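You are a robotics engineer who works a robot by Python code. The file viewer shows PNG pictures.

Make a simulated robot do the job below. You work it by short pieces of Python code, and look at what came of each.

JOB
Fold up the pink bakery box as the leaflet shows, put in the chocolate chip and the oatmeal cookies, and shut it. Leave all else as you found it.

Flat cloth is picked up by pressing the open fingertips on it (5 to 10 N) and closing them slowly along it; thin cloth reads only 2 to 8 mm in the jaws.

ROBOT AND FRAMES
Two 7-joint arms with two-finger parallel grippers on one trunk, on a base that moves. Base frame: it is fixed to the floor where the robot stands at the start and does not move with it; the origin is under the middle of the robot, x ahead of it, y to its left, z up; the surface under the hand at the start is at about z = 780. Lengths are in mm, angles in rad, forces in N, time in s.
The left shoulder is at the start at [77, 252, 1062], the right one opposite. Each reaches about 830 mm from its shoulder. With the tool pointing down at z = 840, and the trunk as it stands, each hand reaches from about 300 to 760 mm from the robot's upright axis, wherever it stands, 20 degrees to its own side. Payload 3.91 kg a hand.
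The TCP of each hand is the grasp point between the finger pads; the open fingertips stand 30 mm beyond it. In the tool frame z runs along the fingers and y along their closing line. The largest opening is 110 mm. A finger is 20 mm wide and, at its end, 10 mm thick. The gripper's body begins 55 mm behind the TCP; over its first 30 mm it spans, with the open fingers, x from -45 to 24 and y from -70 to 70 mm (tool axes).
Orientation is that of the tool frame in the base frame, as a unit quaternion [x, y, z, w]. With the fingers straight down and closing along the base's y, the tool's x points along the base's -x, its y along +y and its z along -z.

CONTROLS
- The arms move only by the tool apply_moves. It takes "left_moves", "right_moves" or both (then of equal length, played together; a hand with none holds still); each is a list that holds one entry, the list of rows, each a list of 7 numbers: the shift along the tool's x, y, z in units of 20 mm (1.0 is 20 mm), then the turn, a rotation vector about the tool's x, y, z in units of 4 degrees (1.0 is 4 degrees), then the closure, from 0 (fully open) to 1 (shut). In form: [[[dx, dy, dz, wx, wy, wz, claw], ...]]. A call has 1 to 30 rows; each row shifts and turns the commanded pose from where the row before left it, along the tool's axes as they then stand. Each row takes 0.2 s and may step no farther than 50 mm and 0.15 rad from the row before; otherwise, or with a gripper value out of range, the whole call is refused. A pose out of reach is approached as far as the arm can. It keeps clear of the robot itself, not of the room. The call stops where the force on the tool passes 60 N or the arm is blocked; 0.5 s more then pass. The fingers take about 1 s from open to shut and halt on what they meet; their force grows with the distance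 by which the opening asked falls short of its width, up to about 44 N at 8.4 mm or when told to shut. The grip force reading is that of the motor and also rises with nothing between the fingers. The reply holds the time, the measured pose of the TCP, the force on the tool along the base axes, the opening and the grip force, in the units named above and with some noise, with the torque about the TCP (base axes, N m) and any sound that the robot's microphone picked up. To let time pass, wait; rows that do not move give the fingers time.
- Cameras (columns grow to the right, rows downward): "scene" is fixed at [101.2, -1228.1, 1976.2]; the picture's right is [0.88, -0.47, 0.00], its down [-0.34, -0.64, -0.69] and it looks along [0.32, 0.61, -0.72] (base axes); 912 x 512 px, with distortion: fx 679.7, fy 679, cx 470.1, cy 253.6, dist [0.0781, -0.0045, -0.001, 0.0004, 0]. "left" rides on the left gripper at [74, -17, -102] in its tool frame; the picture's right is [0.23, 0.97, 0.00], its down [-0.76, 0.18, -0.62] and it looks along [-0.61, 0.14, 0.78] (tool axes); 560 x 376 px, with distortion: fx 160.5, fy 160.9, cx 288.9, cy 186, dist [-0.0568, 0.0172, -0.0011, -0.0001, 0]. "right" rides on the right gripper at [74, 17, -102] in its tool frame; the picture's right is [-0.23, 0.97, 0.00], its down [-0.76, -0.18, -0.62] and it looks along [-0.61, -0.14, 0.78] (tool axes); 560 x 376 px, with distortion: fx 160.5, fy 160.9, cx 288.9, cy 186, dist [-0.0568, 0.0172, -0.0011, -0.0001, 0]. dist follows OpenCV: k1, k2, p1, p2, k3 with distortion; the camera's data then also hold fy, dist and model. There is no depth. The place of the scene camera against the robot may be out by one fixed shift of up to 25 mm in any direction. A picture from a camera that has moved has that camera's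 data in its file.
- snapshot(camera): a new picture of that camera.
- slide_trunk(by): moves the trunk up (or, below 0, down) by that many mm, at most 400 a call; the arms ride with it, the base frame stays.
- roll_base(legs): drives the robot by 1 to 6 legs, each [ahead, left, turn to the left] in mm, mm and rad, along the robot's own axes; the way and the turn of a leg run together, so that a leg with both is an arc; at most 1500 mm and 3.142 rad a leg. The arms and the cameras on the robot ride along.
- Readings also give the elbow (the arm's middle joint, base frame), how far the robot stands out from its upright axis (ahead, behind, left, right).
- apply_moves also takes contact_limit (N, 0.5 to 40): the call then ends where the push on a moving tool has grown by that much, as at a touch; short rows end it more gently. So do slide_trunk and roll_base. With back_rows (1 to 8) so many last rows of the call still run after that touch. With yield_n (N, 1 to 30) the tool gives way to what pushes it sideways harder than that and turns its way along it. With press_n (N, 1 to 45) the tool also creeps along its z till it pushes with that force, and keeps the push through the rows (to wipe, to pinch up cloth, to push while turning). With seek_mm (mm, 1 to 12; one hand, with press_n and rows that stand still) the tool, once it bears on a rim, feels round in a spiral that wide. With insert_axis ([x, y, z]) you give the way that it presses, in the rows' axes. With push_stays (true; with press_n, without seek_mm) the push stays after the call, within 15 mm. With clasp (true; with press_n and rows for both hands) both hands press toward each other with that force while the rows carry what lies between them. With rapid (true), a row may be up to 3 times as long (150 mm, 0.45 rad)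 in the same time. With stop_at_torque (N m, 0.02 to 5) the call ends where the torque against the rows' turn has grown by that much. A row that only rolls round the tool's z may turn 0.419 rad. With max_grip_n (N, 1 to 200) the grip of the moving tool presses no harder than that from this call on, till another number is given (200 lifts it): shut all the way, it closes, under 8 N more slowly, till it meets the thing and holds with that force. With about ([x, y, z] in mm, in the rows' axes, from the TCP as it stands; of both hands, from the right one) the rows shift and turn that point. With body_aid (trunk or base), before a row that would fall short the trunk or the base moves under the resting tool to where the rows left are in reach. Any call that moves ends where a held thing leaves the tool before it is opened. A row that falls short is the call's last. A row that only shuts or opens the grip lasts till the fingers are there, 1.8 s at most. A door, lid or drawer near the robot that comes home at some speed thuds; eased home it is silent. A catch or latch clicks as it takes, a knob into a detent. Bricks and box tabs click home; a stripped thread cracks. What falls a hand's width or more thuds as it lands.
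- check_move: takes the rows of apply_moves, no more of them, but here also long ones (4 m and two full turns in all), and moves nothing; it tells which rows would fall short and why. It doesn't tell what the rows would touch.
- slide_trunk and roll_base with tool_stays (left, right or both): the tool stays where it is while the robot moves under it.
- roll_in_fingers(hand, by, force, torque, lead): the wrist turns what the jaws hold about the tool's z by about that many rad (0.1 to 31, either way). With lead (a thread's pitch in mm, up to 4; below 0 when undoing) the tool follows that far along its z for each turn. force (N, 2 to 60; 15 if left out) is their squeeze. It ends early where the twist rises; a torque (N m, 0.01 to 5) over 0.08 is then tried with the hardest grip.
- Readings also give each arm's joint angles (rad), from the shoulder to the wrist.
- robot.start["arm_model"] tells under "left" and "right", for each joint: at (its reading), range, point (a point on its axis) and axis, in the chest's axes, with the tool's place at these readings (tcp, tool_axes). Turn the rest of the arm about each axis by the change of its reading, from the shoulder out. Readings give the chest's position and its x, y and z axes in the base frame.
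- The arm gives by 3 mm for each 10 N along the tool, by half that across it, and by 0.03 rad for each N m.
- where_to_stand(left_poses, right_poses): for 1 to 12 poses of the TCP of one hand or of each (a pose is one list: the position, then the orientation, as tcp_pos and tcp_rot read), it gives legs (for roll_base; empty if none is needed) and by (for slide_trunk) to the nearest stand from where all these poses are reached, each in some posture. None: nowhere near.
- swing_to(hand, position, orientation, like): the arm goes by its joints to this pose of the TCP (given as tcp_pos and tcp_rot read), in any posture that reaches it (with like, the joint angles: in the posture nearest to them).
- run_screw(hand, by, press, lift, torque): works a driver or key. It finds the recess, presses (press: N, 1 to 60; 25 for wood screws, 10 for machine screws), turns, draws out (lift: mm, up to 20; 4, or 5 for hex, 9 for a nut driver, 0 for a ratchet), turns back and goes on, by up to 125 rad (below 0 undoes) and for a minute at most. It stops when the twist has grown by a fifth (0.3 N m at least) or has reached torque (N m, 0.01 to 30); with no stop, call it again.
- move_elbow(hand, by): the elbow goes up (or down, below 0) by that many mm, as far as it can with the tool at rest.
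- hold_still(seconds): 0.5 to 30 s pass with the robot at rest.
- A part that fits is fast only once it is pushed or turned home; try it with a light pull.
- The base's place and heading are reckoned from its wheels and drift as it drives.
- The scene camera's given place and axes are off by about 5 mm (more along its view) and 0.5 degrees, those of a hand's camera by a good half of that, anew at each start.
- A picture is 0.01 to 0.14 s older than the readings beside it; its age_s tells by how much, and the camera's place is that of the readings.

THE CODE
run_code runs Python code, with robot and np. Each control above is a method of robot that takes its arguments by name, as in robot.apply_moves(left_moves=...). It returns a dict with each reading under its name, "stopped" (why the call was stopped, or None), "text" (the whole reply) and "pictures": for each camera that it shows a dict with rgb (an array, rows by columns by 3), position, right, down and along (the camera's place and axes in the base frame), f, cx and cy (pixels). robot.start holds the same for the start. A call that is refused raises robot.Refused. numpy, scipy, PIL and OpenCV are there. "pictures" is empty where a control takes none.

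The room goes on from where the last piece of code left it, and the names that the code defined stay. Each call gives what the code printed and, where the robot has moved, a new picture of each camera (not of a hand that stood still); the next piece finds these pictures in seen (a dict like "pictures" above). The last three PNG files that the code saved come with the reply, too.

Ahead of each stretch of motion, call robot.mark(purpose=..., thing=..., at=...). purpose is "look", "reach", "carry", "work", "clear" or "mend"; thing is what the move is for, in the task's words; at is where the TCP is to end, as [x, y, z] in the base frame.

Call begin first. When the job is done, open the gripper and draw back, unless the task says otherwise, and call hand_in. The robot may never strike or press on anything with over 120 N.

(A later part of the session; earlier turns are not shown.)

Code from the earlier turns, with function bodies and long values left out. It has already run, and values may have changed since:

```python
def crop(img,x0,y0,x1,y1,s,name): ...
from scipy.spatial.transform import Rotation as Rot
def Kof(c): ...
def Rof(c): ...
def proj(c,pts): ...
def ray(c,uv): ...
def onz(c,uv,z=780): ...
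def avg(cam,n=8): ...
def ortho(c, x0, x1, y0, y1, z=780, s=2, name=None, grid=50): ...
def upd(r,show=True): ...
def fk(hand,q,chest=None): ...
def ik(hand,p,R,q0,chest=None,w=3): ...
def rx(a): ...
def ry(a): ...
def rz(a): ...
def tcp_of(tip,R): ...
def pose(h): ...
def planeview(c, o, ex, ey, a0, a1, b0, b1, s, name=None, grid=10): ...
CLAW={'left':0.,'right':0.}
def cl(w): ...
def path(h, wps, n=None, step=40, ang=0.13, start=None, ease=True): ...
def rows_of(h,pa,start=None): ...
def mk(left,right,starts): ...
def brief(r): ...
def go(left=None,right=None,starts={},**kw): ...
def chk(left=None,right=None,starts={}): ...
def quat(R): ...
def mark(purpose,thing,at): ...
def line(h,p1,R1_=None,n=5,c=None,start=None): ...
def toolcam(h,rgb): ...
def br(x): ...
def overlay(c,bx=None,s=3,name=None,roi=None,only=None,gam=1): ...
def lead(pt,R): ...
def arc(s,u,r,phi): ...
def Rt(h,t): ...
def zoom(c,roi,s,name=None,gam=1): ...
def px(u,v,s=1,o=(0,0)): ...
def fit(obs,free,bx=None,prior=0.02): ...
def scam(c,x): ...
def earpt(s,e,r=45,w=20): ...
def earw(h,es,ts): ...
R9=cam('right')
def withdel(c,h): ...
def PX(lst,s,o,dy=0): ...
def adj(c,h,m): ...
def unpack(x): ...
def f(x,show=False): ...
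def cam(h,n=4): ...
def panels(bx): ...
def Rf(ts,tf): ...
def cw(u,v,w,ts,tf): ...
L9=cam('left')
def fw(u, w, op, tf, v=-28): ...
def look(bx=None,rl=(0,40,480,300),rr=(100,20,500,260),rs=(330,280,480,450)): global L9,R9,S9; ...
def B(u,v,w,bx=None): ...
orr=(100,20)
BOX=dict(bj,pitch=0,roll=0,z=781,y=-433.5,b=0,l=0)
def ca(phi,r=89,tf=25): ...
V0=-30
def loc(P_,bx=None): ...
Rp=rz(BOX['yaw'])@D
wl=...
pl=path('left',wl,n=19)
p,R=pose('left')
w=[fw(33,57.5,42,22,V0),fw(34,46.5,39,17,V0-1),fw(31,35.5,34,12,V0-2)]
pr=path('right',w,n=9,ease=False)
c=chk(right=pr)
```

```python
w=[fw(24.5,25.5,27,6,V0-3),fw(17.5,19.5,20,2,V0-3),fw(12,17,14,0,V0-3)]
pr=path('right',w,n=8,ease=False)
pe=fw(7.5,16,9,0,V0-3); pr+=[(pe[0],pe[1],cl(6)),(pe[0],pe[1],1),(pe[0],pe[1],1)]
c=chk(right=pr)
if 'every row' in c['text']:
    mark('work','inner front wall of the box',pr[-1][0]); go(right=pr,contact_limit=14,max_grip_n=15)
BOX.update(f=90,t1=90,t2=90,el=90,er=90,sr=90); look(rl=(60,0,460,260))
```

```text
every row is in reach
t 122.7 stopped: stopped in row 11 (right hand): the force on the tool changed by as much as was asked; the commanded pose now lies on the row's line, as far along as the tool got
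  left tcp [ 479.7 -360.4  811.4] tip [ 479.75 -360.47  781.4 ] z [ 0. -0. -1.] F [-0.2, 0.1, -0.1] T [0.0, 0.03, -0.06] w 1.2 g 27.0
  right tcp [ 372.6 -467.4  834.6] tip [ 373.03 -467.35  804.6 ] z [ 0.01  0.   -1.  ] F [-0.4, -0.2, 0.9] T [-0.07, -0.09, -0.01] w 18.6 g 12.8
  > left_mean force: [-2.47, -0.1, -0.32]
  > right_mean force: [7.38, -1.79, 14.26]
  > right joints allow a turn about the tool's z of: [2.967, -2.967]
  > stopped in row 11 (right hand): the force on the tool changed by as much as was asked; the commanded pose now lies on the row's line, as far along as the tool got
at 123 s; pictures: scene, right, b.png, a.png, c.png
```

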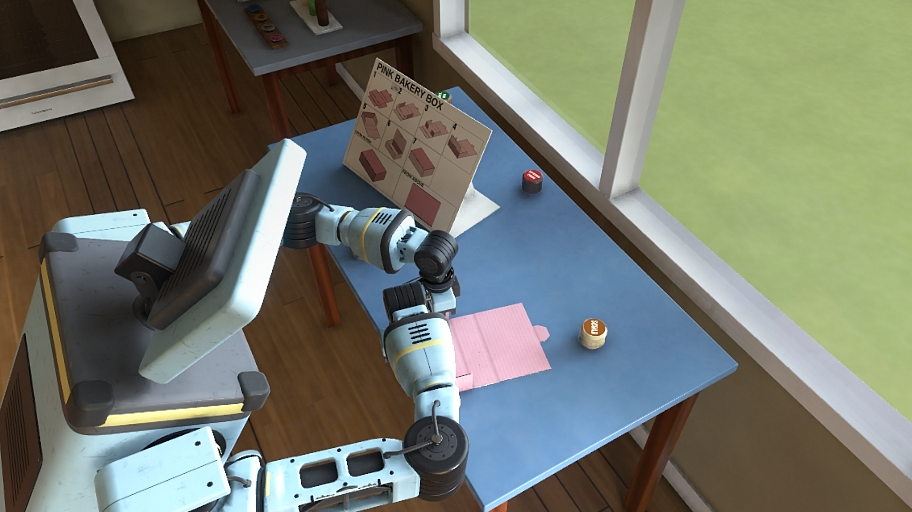

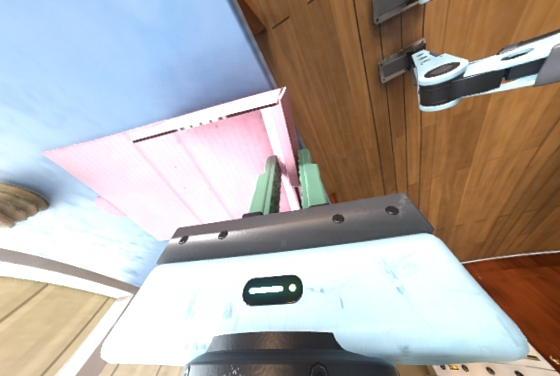

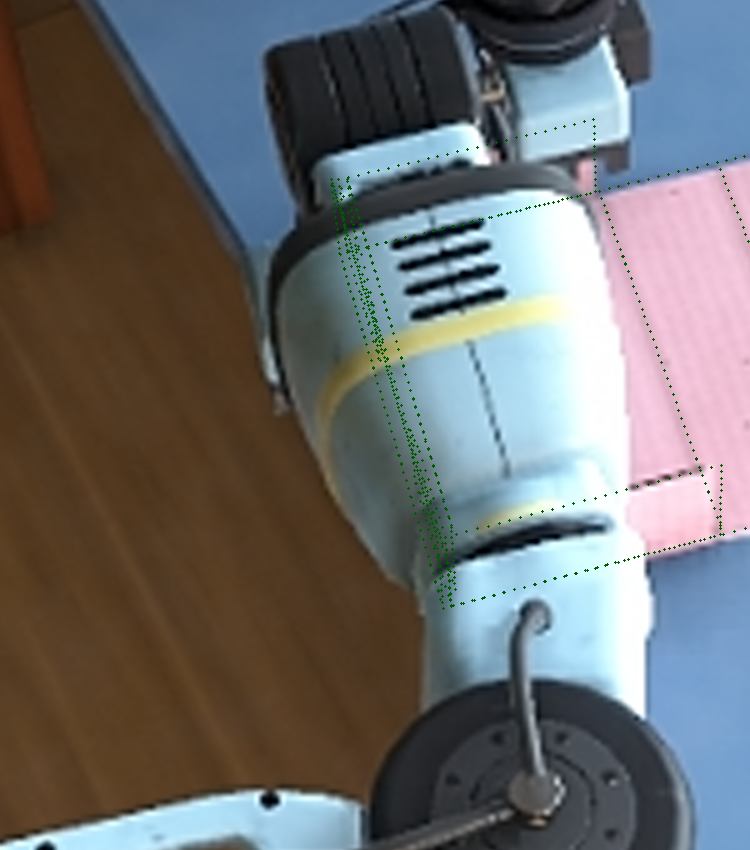

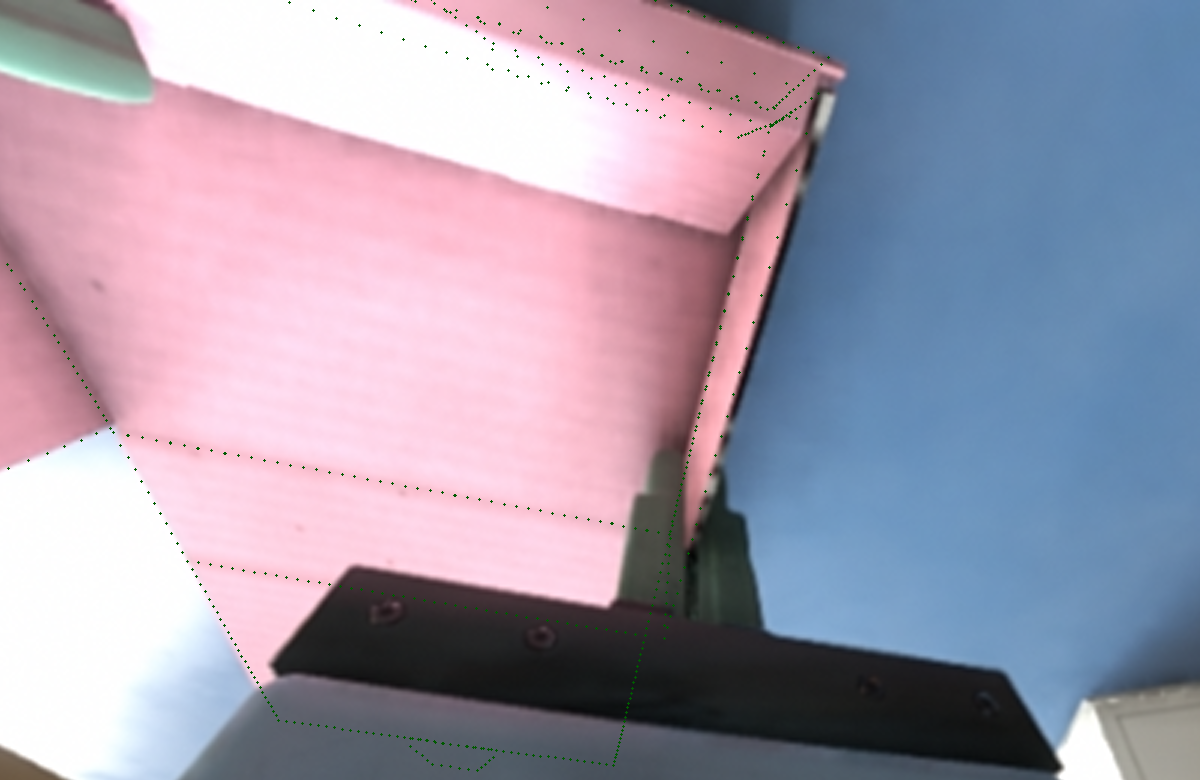

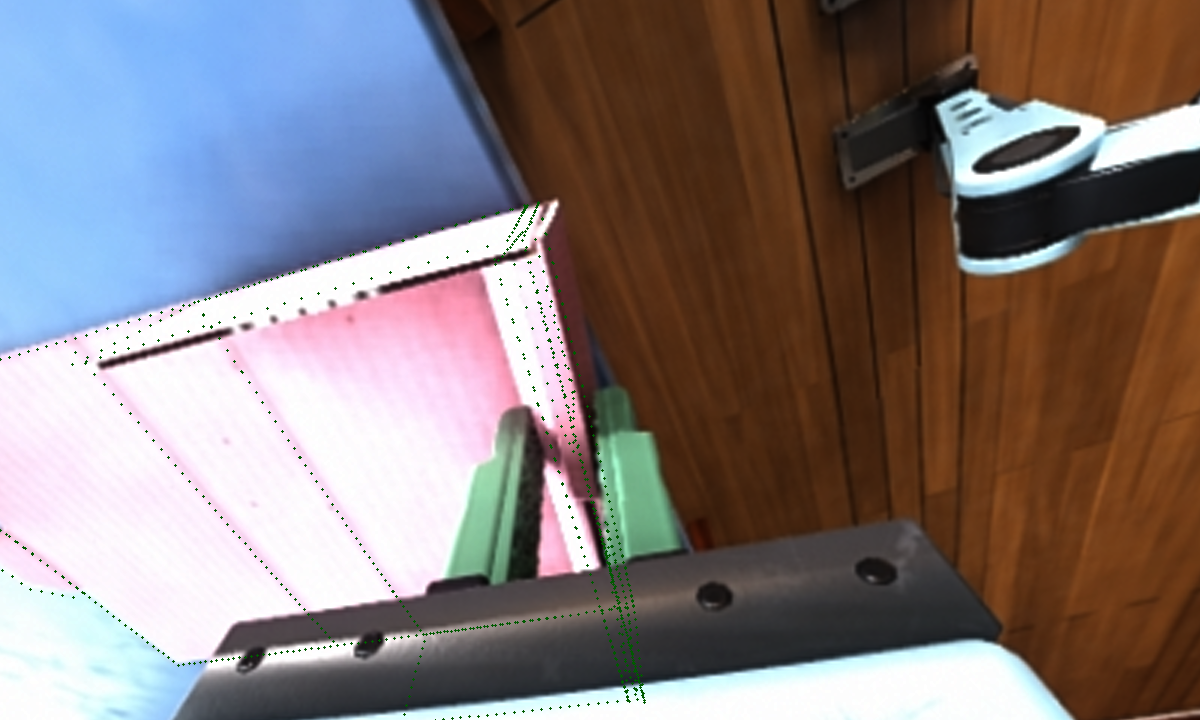

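```python
zoom(L9,(200,0,360,100),8,'a.png',gam=2); zoom(R9,(230,70,340,220),7,'c.png',gam=2.5)
ol=(60,0)
obs=[(R9,'front',3,px(556,201,3,orr)),(R9,'sider',2,px(97,366,3,orr)),(R9,'lid',2,px(41,153)),(R9,'lid',1,px(178,664,3,orr)),(L9,'base',3,px(113,431,3,ol)),(L9,'sidel',1,px(830,95,3,ol))]
b=fit(obs,['x','y','yaw','sr'])
b2=fit(obs[:4],['x','y','yaw','sr']); b3=fit(obs[4:],['x','y','yaw'])
print(loc(onz(L9,[px(728,235,3,ol),px(650,217,3,ol)],783.5),b3),loc(onz(L9,[px(812,125,3,ol),px(820,62,3,ol)],834),b3))
```

```text
{'x': 371.2, 'y': -431.3, 'yaw': -10.5, 'sr': 92.0}
res [[-2.6, 2.4], [-2.9, 1.8], [-1.5, 0.2], [-0.4, -0.1], [-0.6, -1.9], [0.7, -0.6]]
{'x': 368.1, 'y': -431.9, 'yaw': -10.4, 'sr': 92.4}
res [[0.2, 0.1], [-0.5, 0.4], [0.0, -0.6], [0.9, -0.4]]
{'x': 371.9, 'y': -431.7, 'yaw': -10.2}
res [[0.5, -0.6], [-0.2, 0.0]]
[[25.05 86.04  2.5 ]
 [25.66 67.11  2.5 ]] [[ 6.99 89.68 53.  ]
 [ 0.97 88.39 53.  ]]
at 123 s; pictures: a.png, c.png
```

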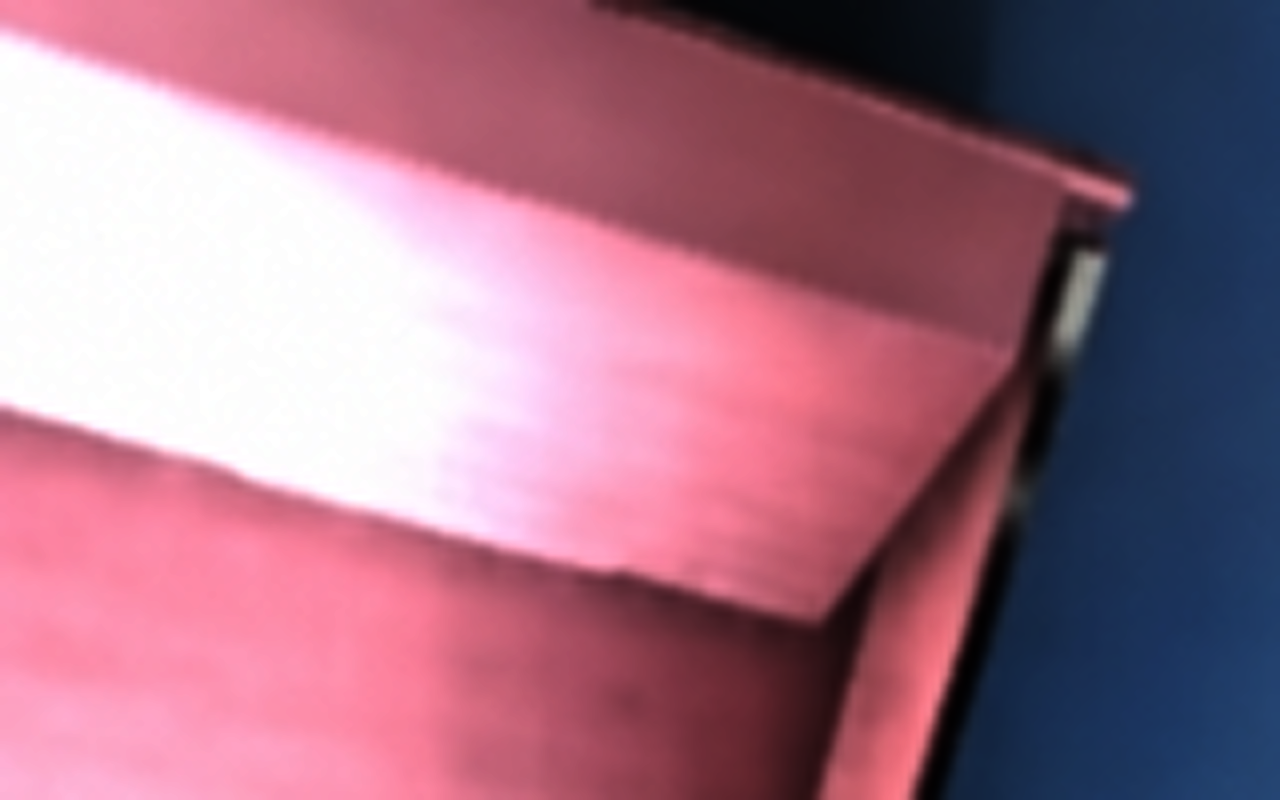

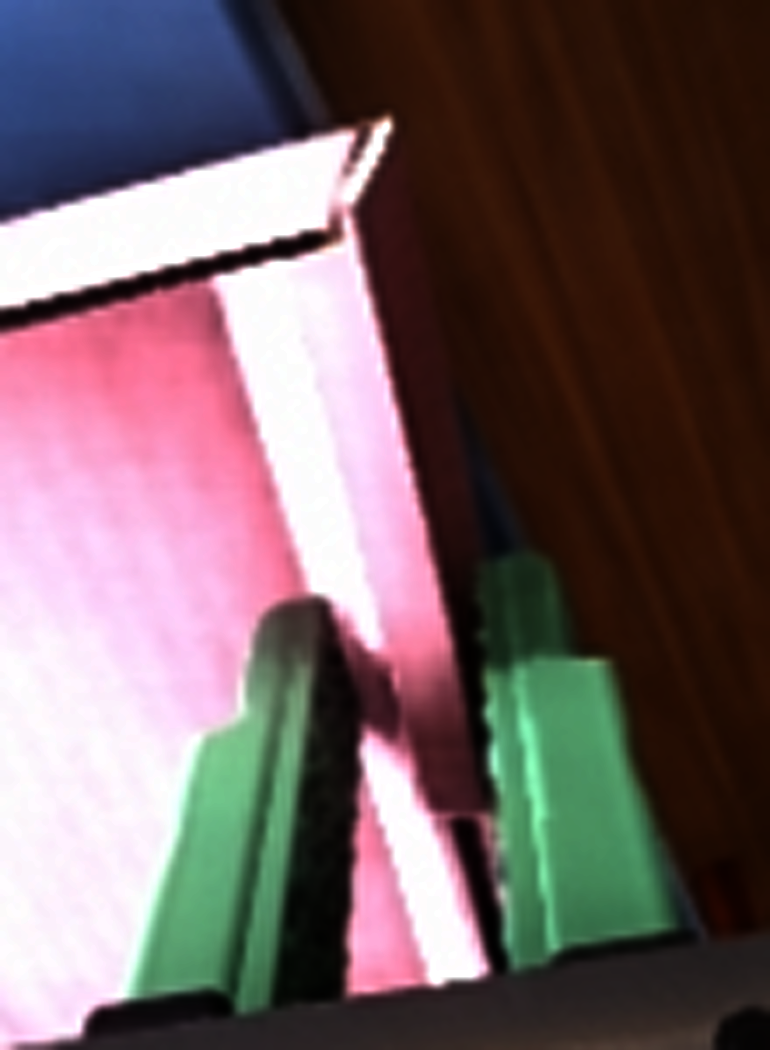

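```python
BOX.update(x=370,y=-431.8,yaw=-10.3)
U=rz(BOX['yaw'])[:,0]; V=rz(BOX['yaw'])[:,1]; Z=np.array([0,0,1.])
p,R=pose('right')
pr=[(p+1.5*U-2*Z,R,cl(23)),(p+2*U-6*Z,R,cl(26)),(p+2.5*U-11*Z,R,cl(26)),(p+3*U-15*Z,R,cl(26))]
mark('mend','inner front wall of the box',pr[-1][0]); go(right=pr,contact_limit=10)
look(rl=(60,0,460,260))
```

```text
t 124.1 stopped: None
  left tcp [ 479.9 -360.3  811.4] tip [ 480.01 -360.37  781.4 ] z [ 0. -0. -1.] F [1.3, 0.1, -1.5] T [0.03, 0.02, 0.0] w 1.2 g 27.5
  right tcp [ 375.4 -465.9  818.7] tip [ 375.84 -465.77  788.7 ] z [ 0.01  0.   -1.  ] F [-2.1, -0.1, 2.0] T [-0.04, 0.0, 0.01] w 23.7 g 4.6
  > right joints allow a turn about the tool's z of: [2.967, -2.967]
at 124 s; pictures: scene, right, b.png, a.png, c.png
```

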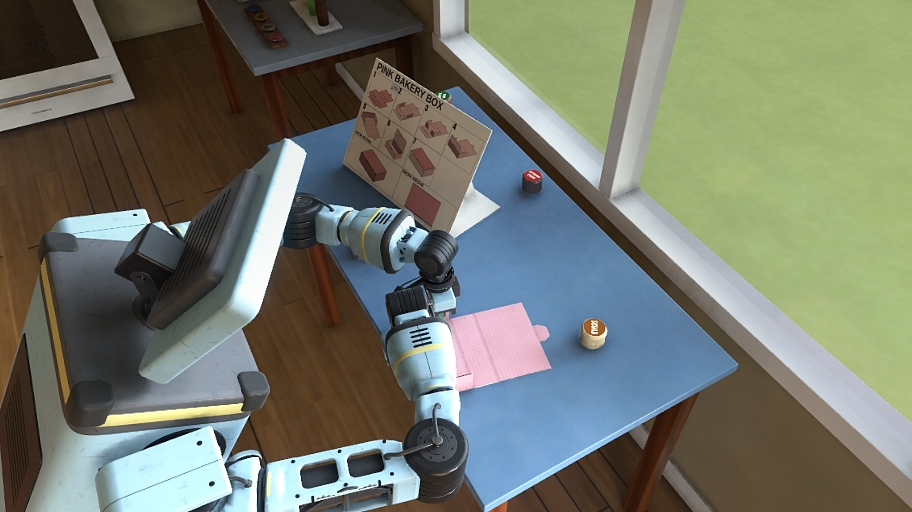

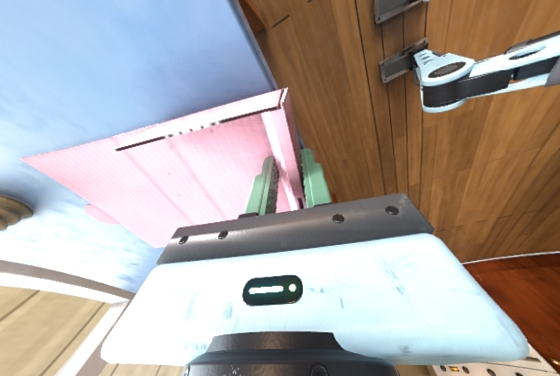

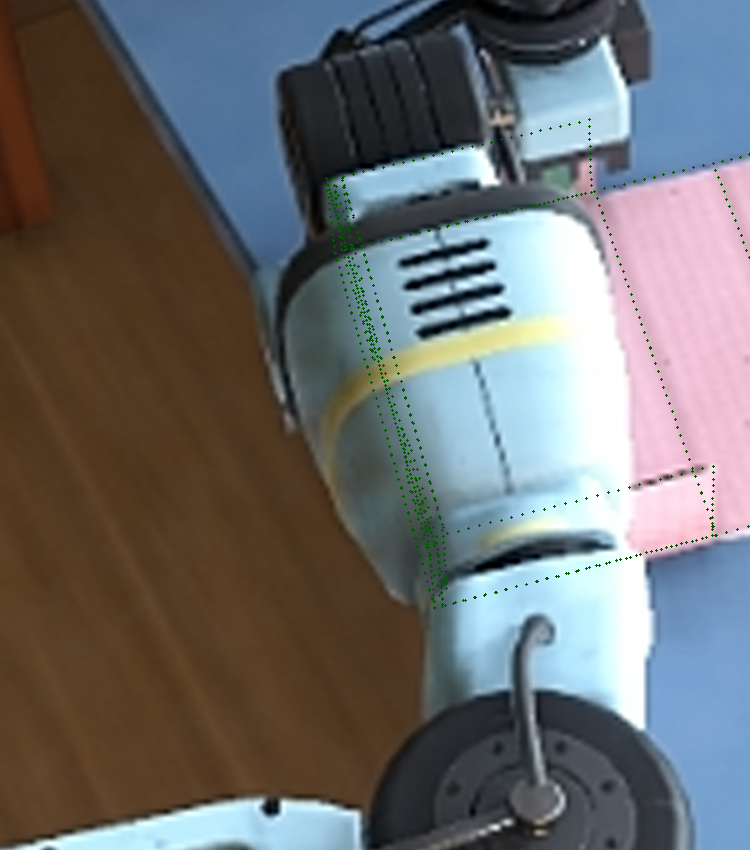

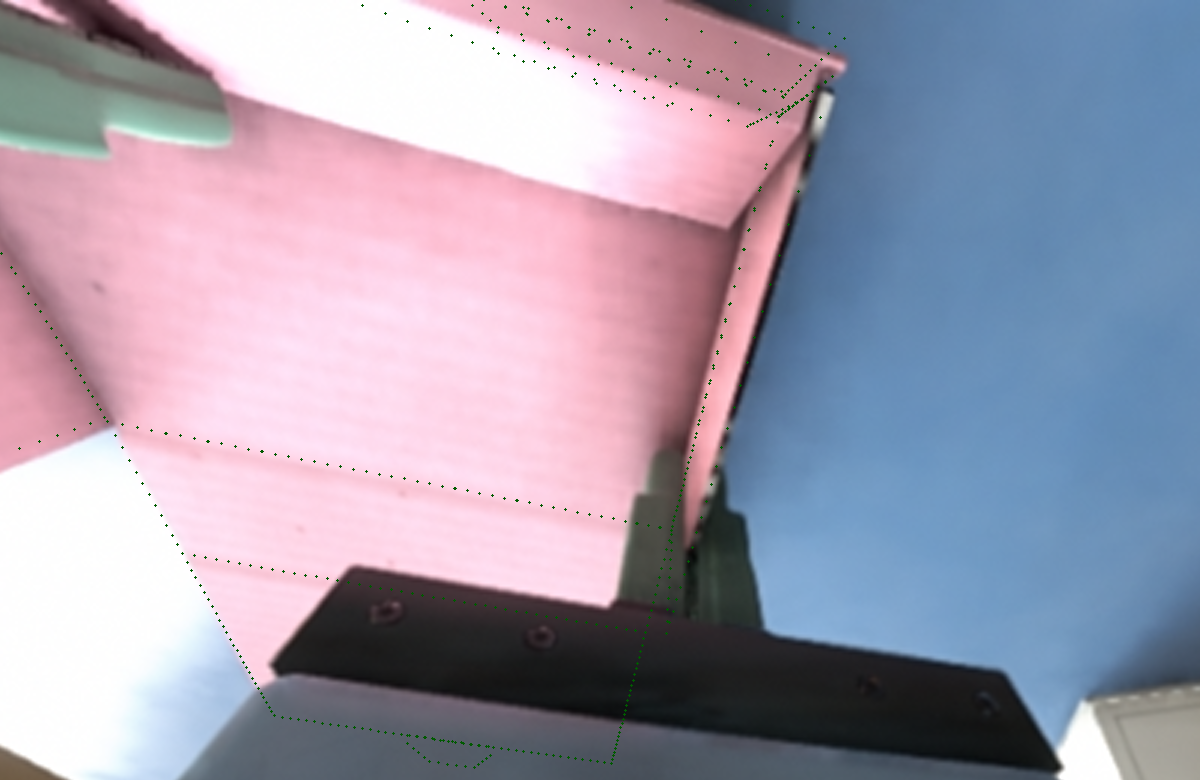

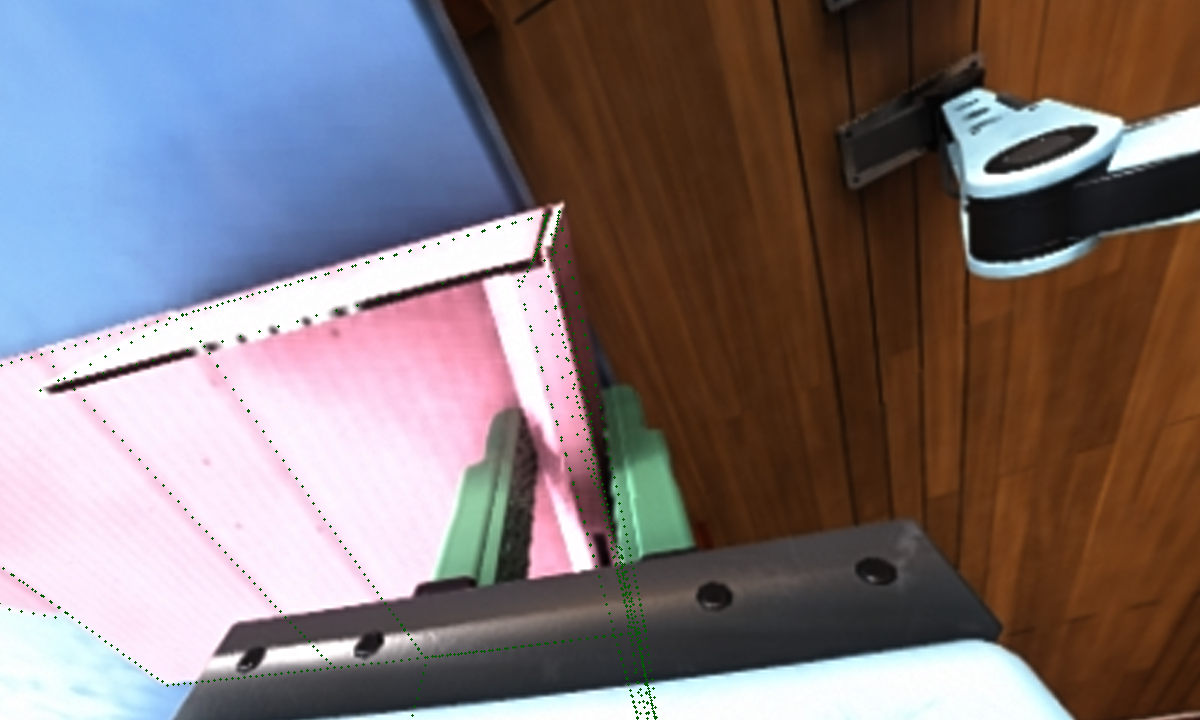

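```python
p,R=pose('right'); tip=p+30*R[:,2]
pr=[]
for du,op,ln in[(-1.5,19,0.7),(-3,15,1.4),(-5,12,2),(-6.5,0,2),(-7.5,0,1.5),(-7.5,0,1),(-7.5,0,1)]:
    Rn=Rot.from_rotvec(-V*np.radians(ln)).as_matrix()@R
    pr.append((tcp_of(tip+du*U+0.4*Z,Rn),Rn,cl(op)))
mark('work','inner front wall of the box',pr[-1][0]); go(right=pr,contact_limit=14,max_grip_n=22)
look(rl=(60,0,460,260))
```

```text
t 125.7 stopped: None
  left tcp [ 480.  -360.9  812.7] tip [ 480.17 -360.98  782.7 ] z [ 0.01 -0.   -1.  ] F [1.1, -0.4, 1.3] T [-0.03, -0.17, 0.07] w 1.2 g 27.1
  right tcp [ 367.6 -465.7  819.6] tip [ 368.15 -465.79  789.61] z [ 0.02 -0.   -1.  ] F [-1.4, 0.4, 3.3] T [-0.02, 0.34, 0.06] w 8.5 g 23.2
  > right joints allow a turn about the tool's z of: [2.967, -2.967]
at 126 s; pictures: scene, right, b.png, a.png, c.png
```

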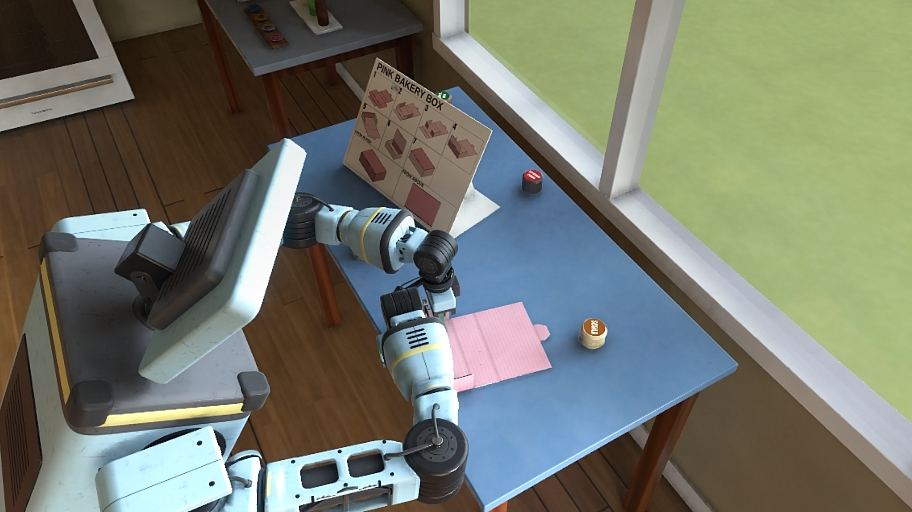

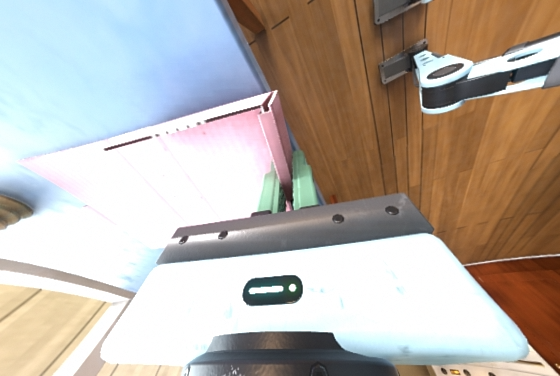

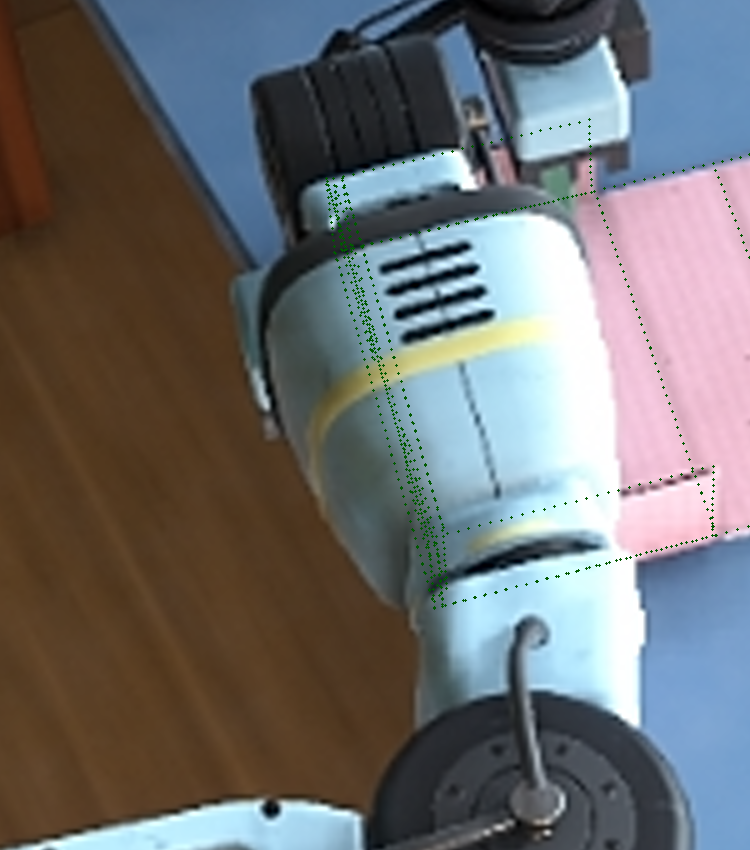

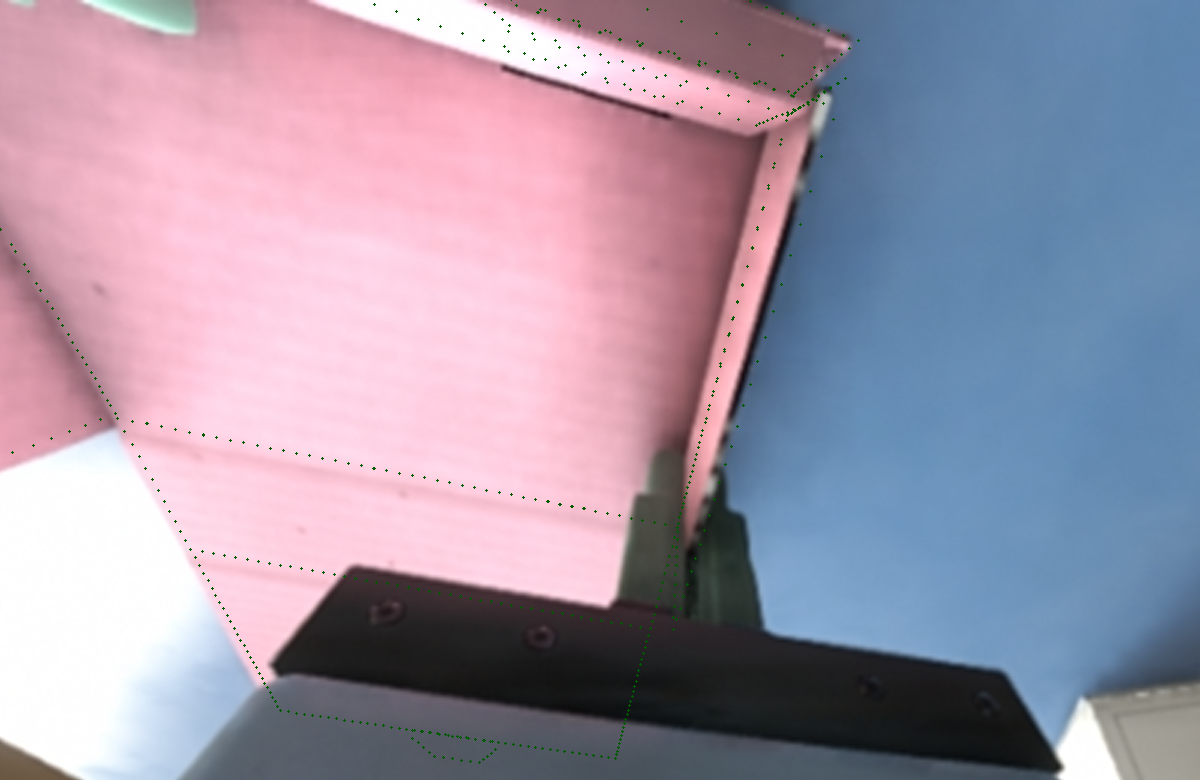

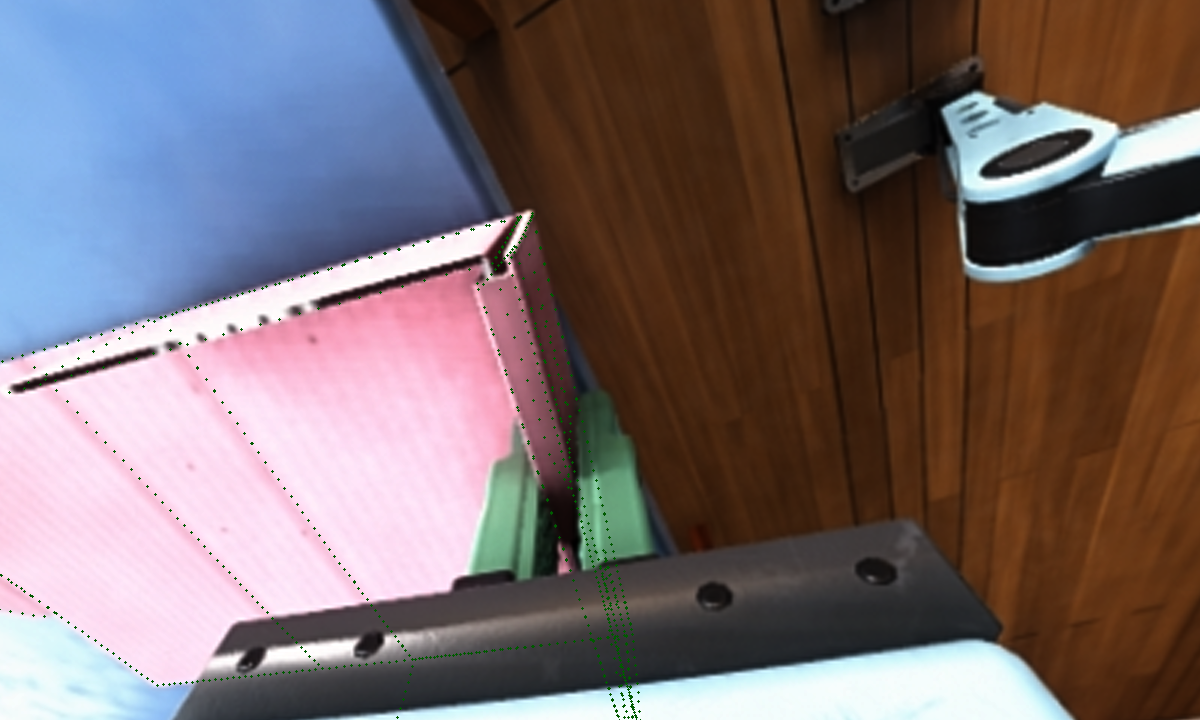

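```python
p,R=pose('right'); tip=p+30*R[:,2]; Rn=Rot.from_rotvec(V*np.radians(1.3)).as_matrix()@R
mark('work','inner front wall of the box',tcp_of(tip,Rn)); go(right=[(tcp_of(tip,Rn),Rn,1)],max_grip_n=7)
p,R=pose('left'); Rh=Rt('left',15)
pl=[(p,R,cl(22))]; CLAW['left']=cl(22)
wl=[(p+25*Z,R,cl(22)),(tcp_of(B(85,92,68),R),R,cl(22)),(tcp_of(B(20,62,72),Rh),Rh,1),(tcp_of(B(8,52,66),Rh),Rh,1)]
pl+=path('left',wl,n=19); c=chk(left=pl)
if 'every row' in c['text']:
    mark('reach','top of the front wall',pl[-1][0]); go(left=pl)
look(rl=(100,20,500,260))
```

```text
t 126.2 stopped: None
  left tcp [ 480.2 -360.4  812.2] tip [ 480.25 -360.47  782.2 ] z [ 0. -0. -1.] F [2.0, 0.6, 0.7] T [0.04, -0.05, 0.06] w 1.2 g 27.1
  right tcp [ 368.5 -464.7  818.4] tip [ 368.62 -464.75  788.4 ] z [ 0. -0. -1.] F [-2.1, -2.1, 1.5] T [0.01, 0.14, 0.1] w 8.4 g 22.4
  > right joints allow a turn about the tool's z of: [2.967, -2.967]
every row is in reach
t 130.9 stopped: None
  left tcp [ 389.4 -374.8  876.5] tip [ 387.94 -382.35  847.5 ] z [-0.05 -0.25 -0.97] F [0.2, 0.5, -0.6] T [-0.01, 0.0, 0.01] w 0.0 g 22.0
  right tcp [ 369.3 -465.4  817.5] tip [ 369.34 -465.45  787.5 ] z [ 0. -0. -1.] F [0.9, 0.4, 3.6] T [-0.1, -0.03, 0.03] w 8.4 g 22.5
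  > left joints allow a turn about the tool's z of: [2.269, -2.443]
at 131 s; pictures: scene, left, b.png, a.png, c.png
```

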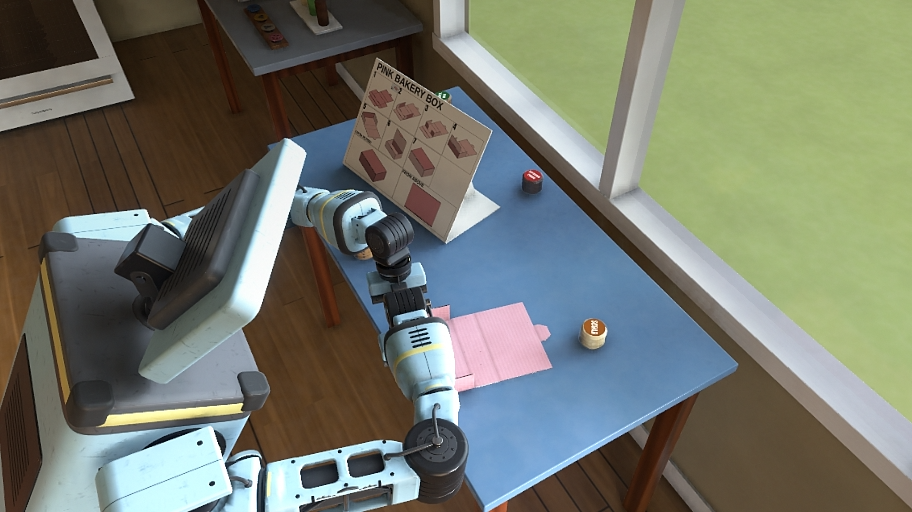

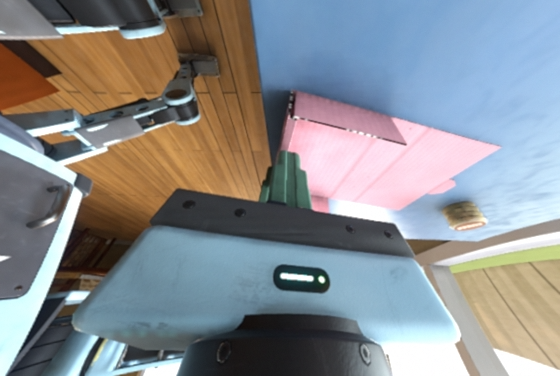

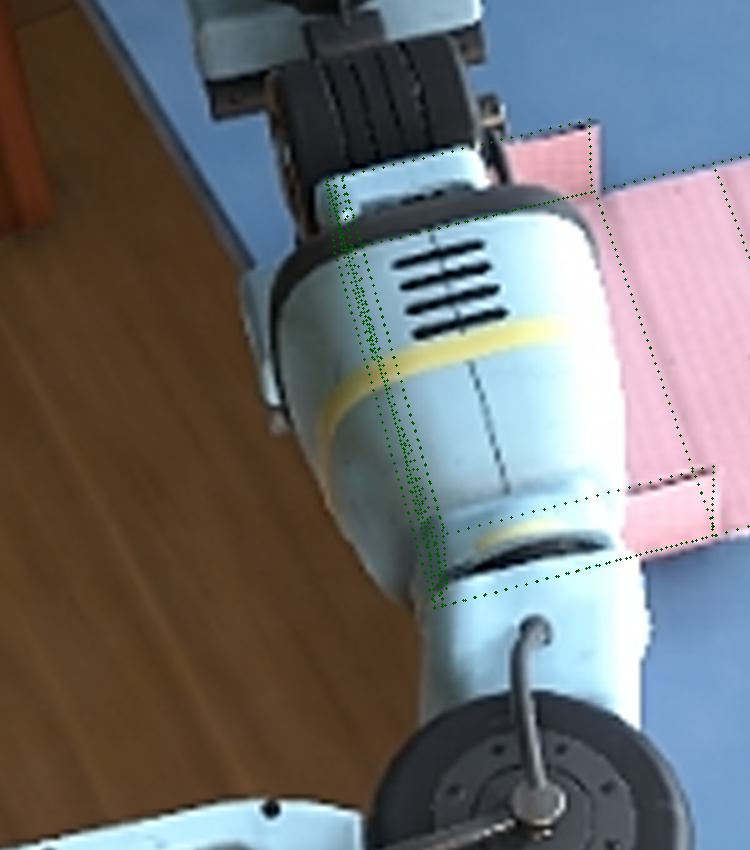

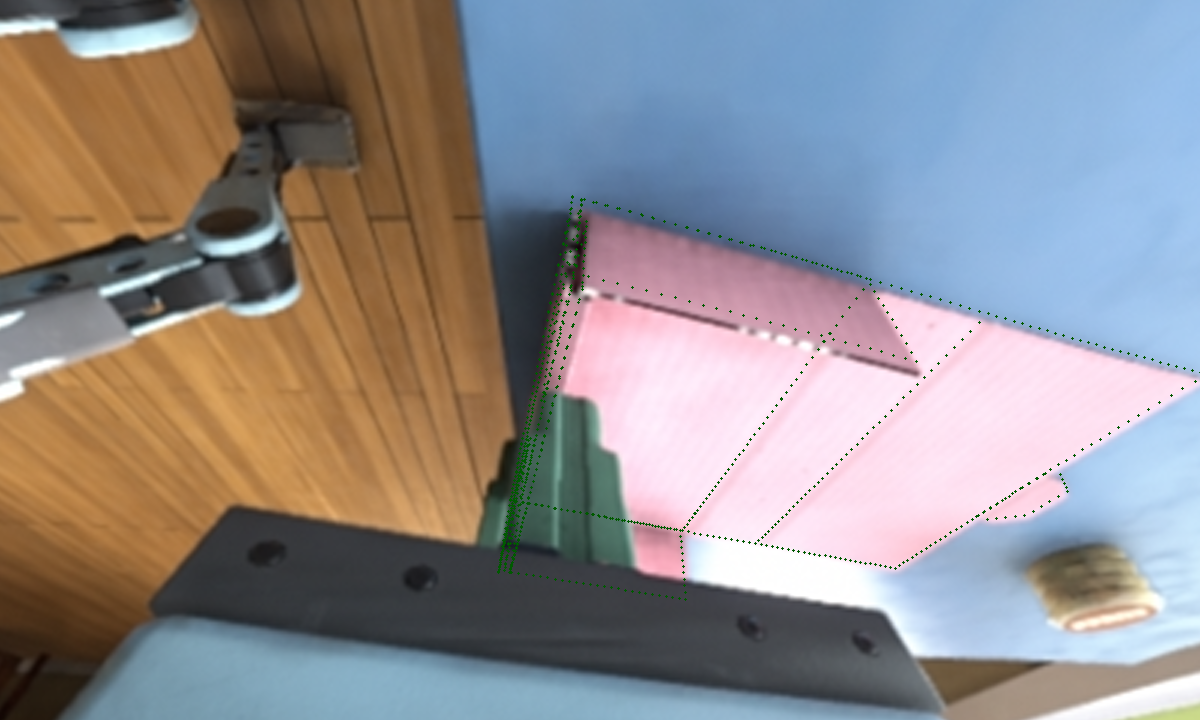

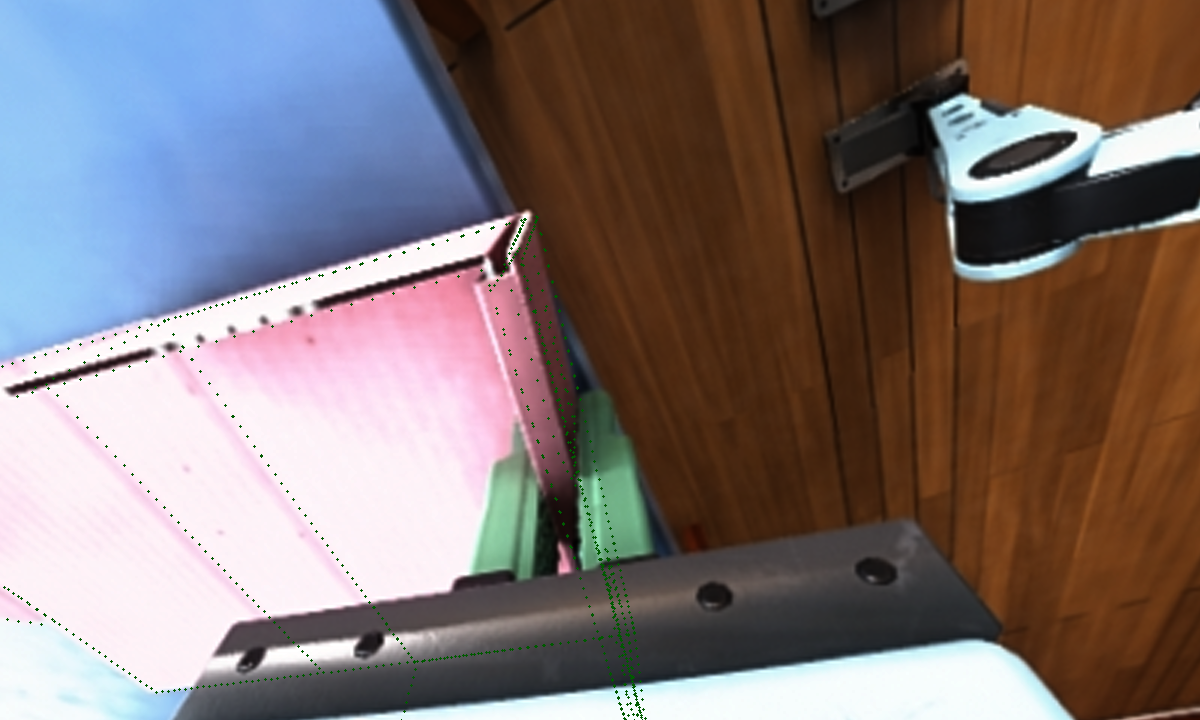

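```python
p,R=pose('right'); pL,RL_=pose('left')
pt=tcp_of(B(7.5,50,61),Rh)
mark('work','top of the front wall',tcp_of(B(7.5,50,55),Rh))
go(left=line('left',pt,Rh,n=2),right=[(p,R,cl(7.2))]*2)
p,R=pose('left'); go(left=[(p,R,1)]*9,press_n=14)
look(rl=(100,20,500,260))
```

```text
t 131.8 stopped: None
  left tcp [ 388.9 -376.   871.1] tip [ 387.51 -383.6   842.11] z [-0.05 -0.25 -0.97] F [0.2, 0.0, 0.8] T [0.01, -0.02, 0.05] w 0.0 g 21.9
  right tcp [ 369.3 -465.4  817.5] tip [ 369.34 -465.45  787.5 ] z [ 0. -0. -1.] F [-0.3, 0.6, 3.7] T [-0.18, -0.01, 0.01] w 8.4 g 21.6
  > left joints allow a turn about the tool's z of: [2.269, -2.443]
  > right joints allow a turn about the tool's z of: [2.967, -2.967]
t 133.8 stopped: None
  left tcp [ 386.5 -378.7  866.4] tip [ 385.16 -386.27  837.4 ] z [-0.04 -0.25 -0.97] F [-1.4, 6.3, 15.5] T [0.23, 0.06, -0.02] w 0.0 g 22.1
  right tcp [ 369.2 -465.5  817.4] tip [ 369.07 -465.53  787.4 ] z [-0. -0. -1.] F [2.0, -0.7, 2.2] T [-0.11, 0.15, 0.03] w 8.4 g 22.0
  > left_mean force: [-1.68, 3.79, 11.37]
  > right_mean force: [2.08, -0.32, 2.41]
  > left joints allow a turn about the tool's z of: [2.269, -2.269]
at 134 s; pictures: scene, left, b.png, a.png, c.png
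```

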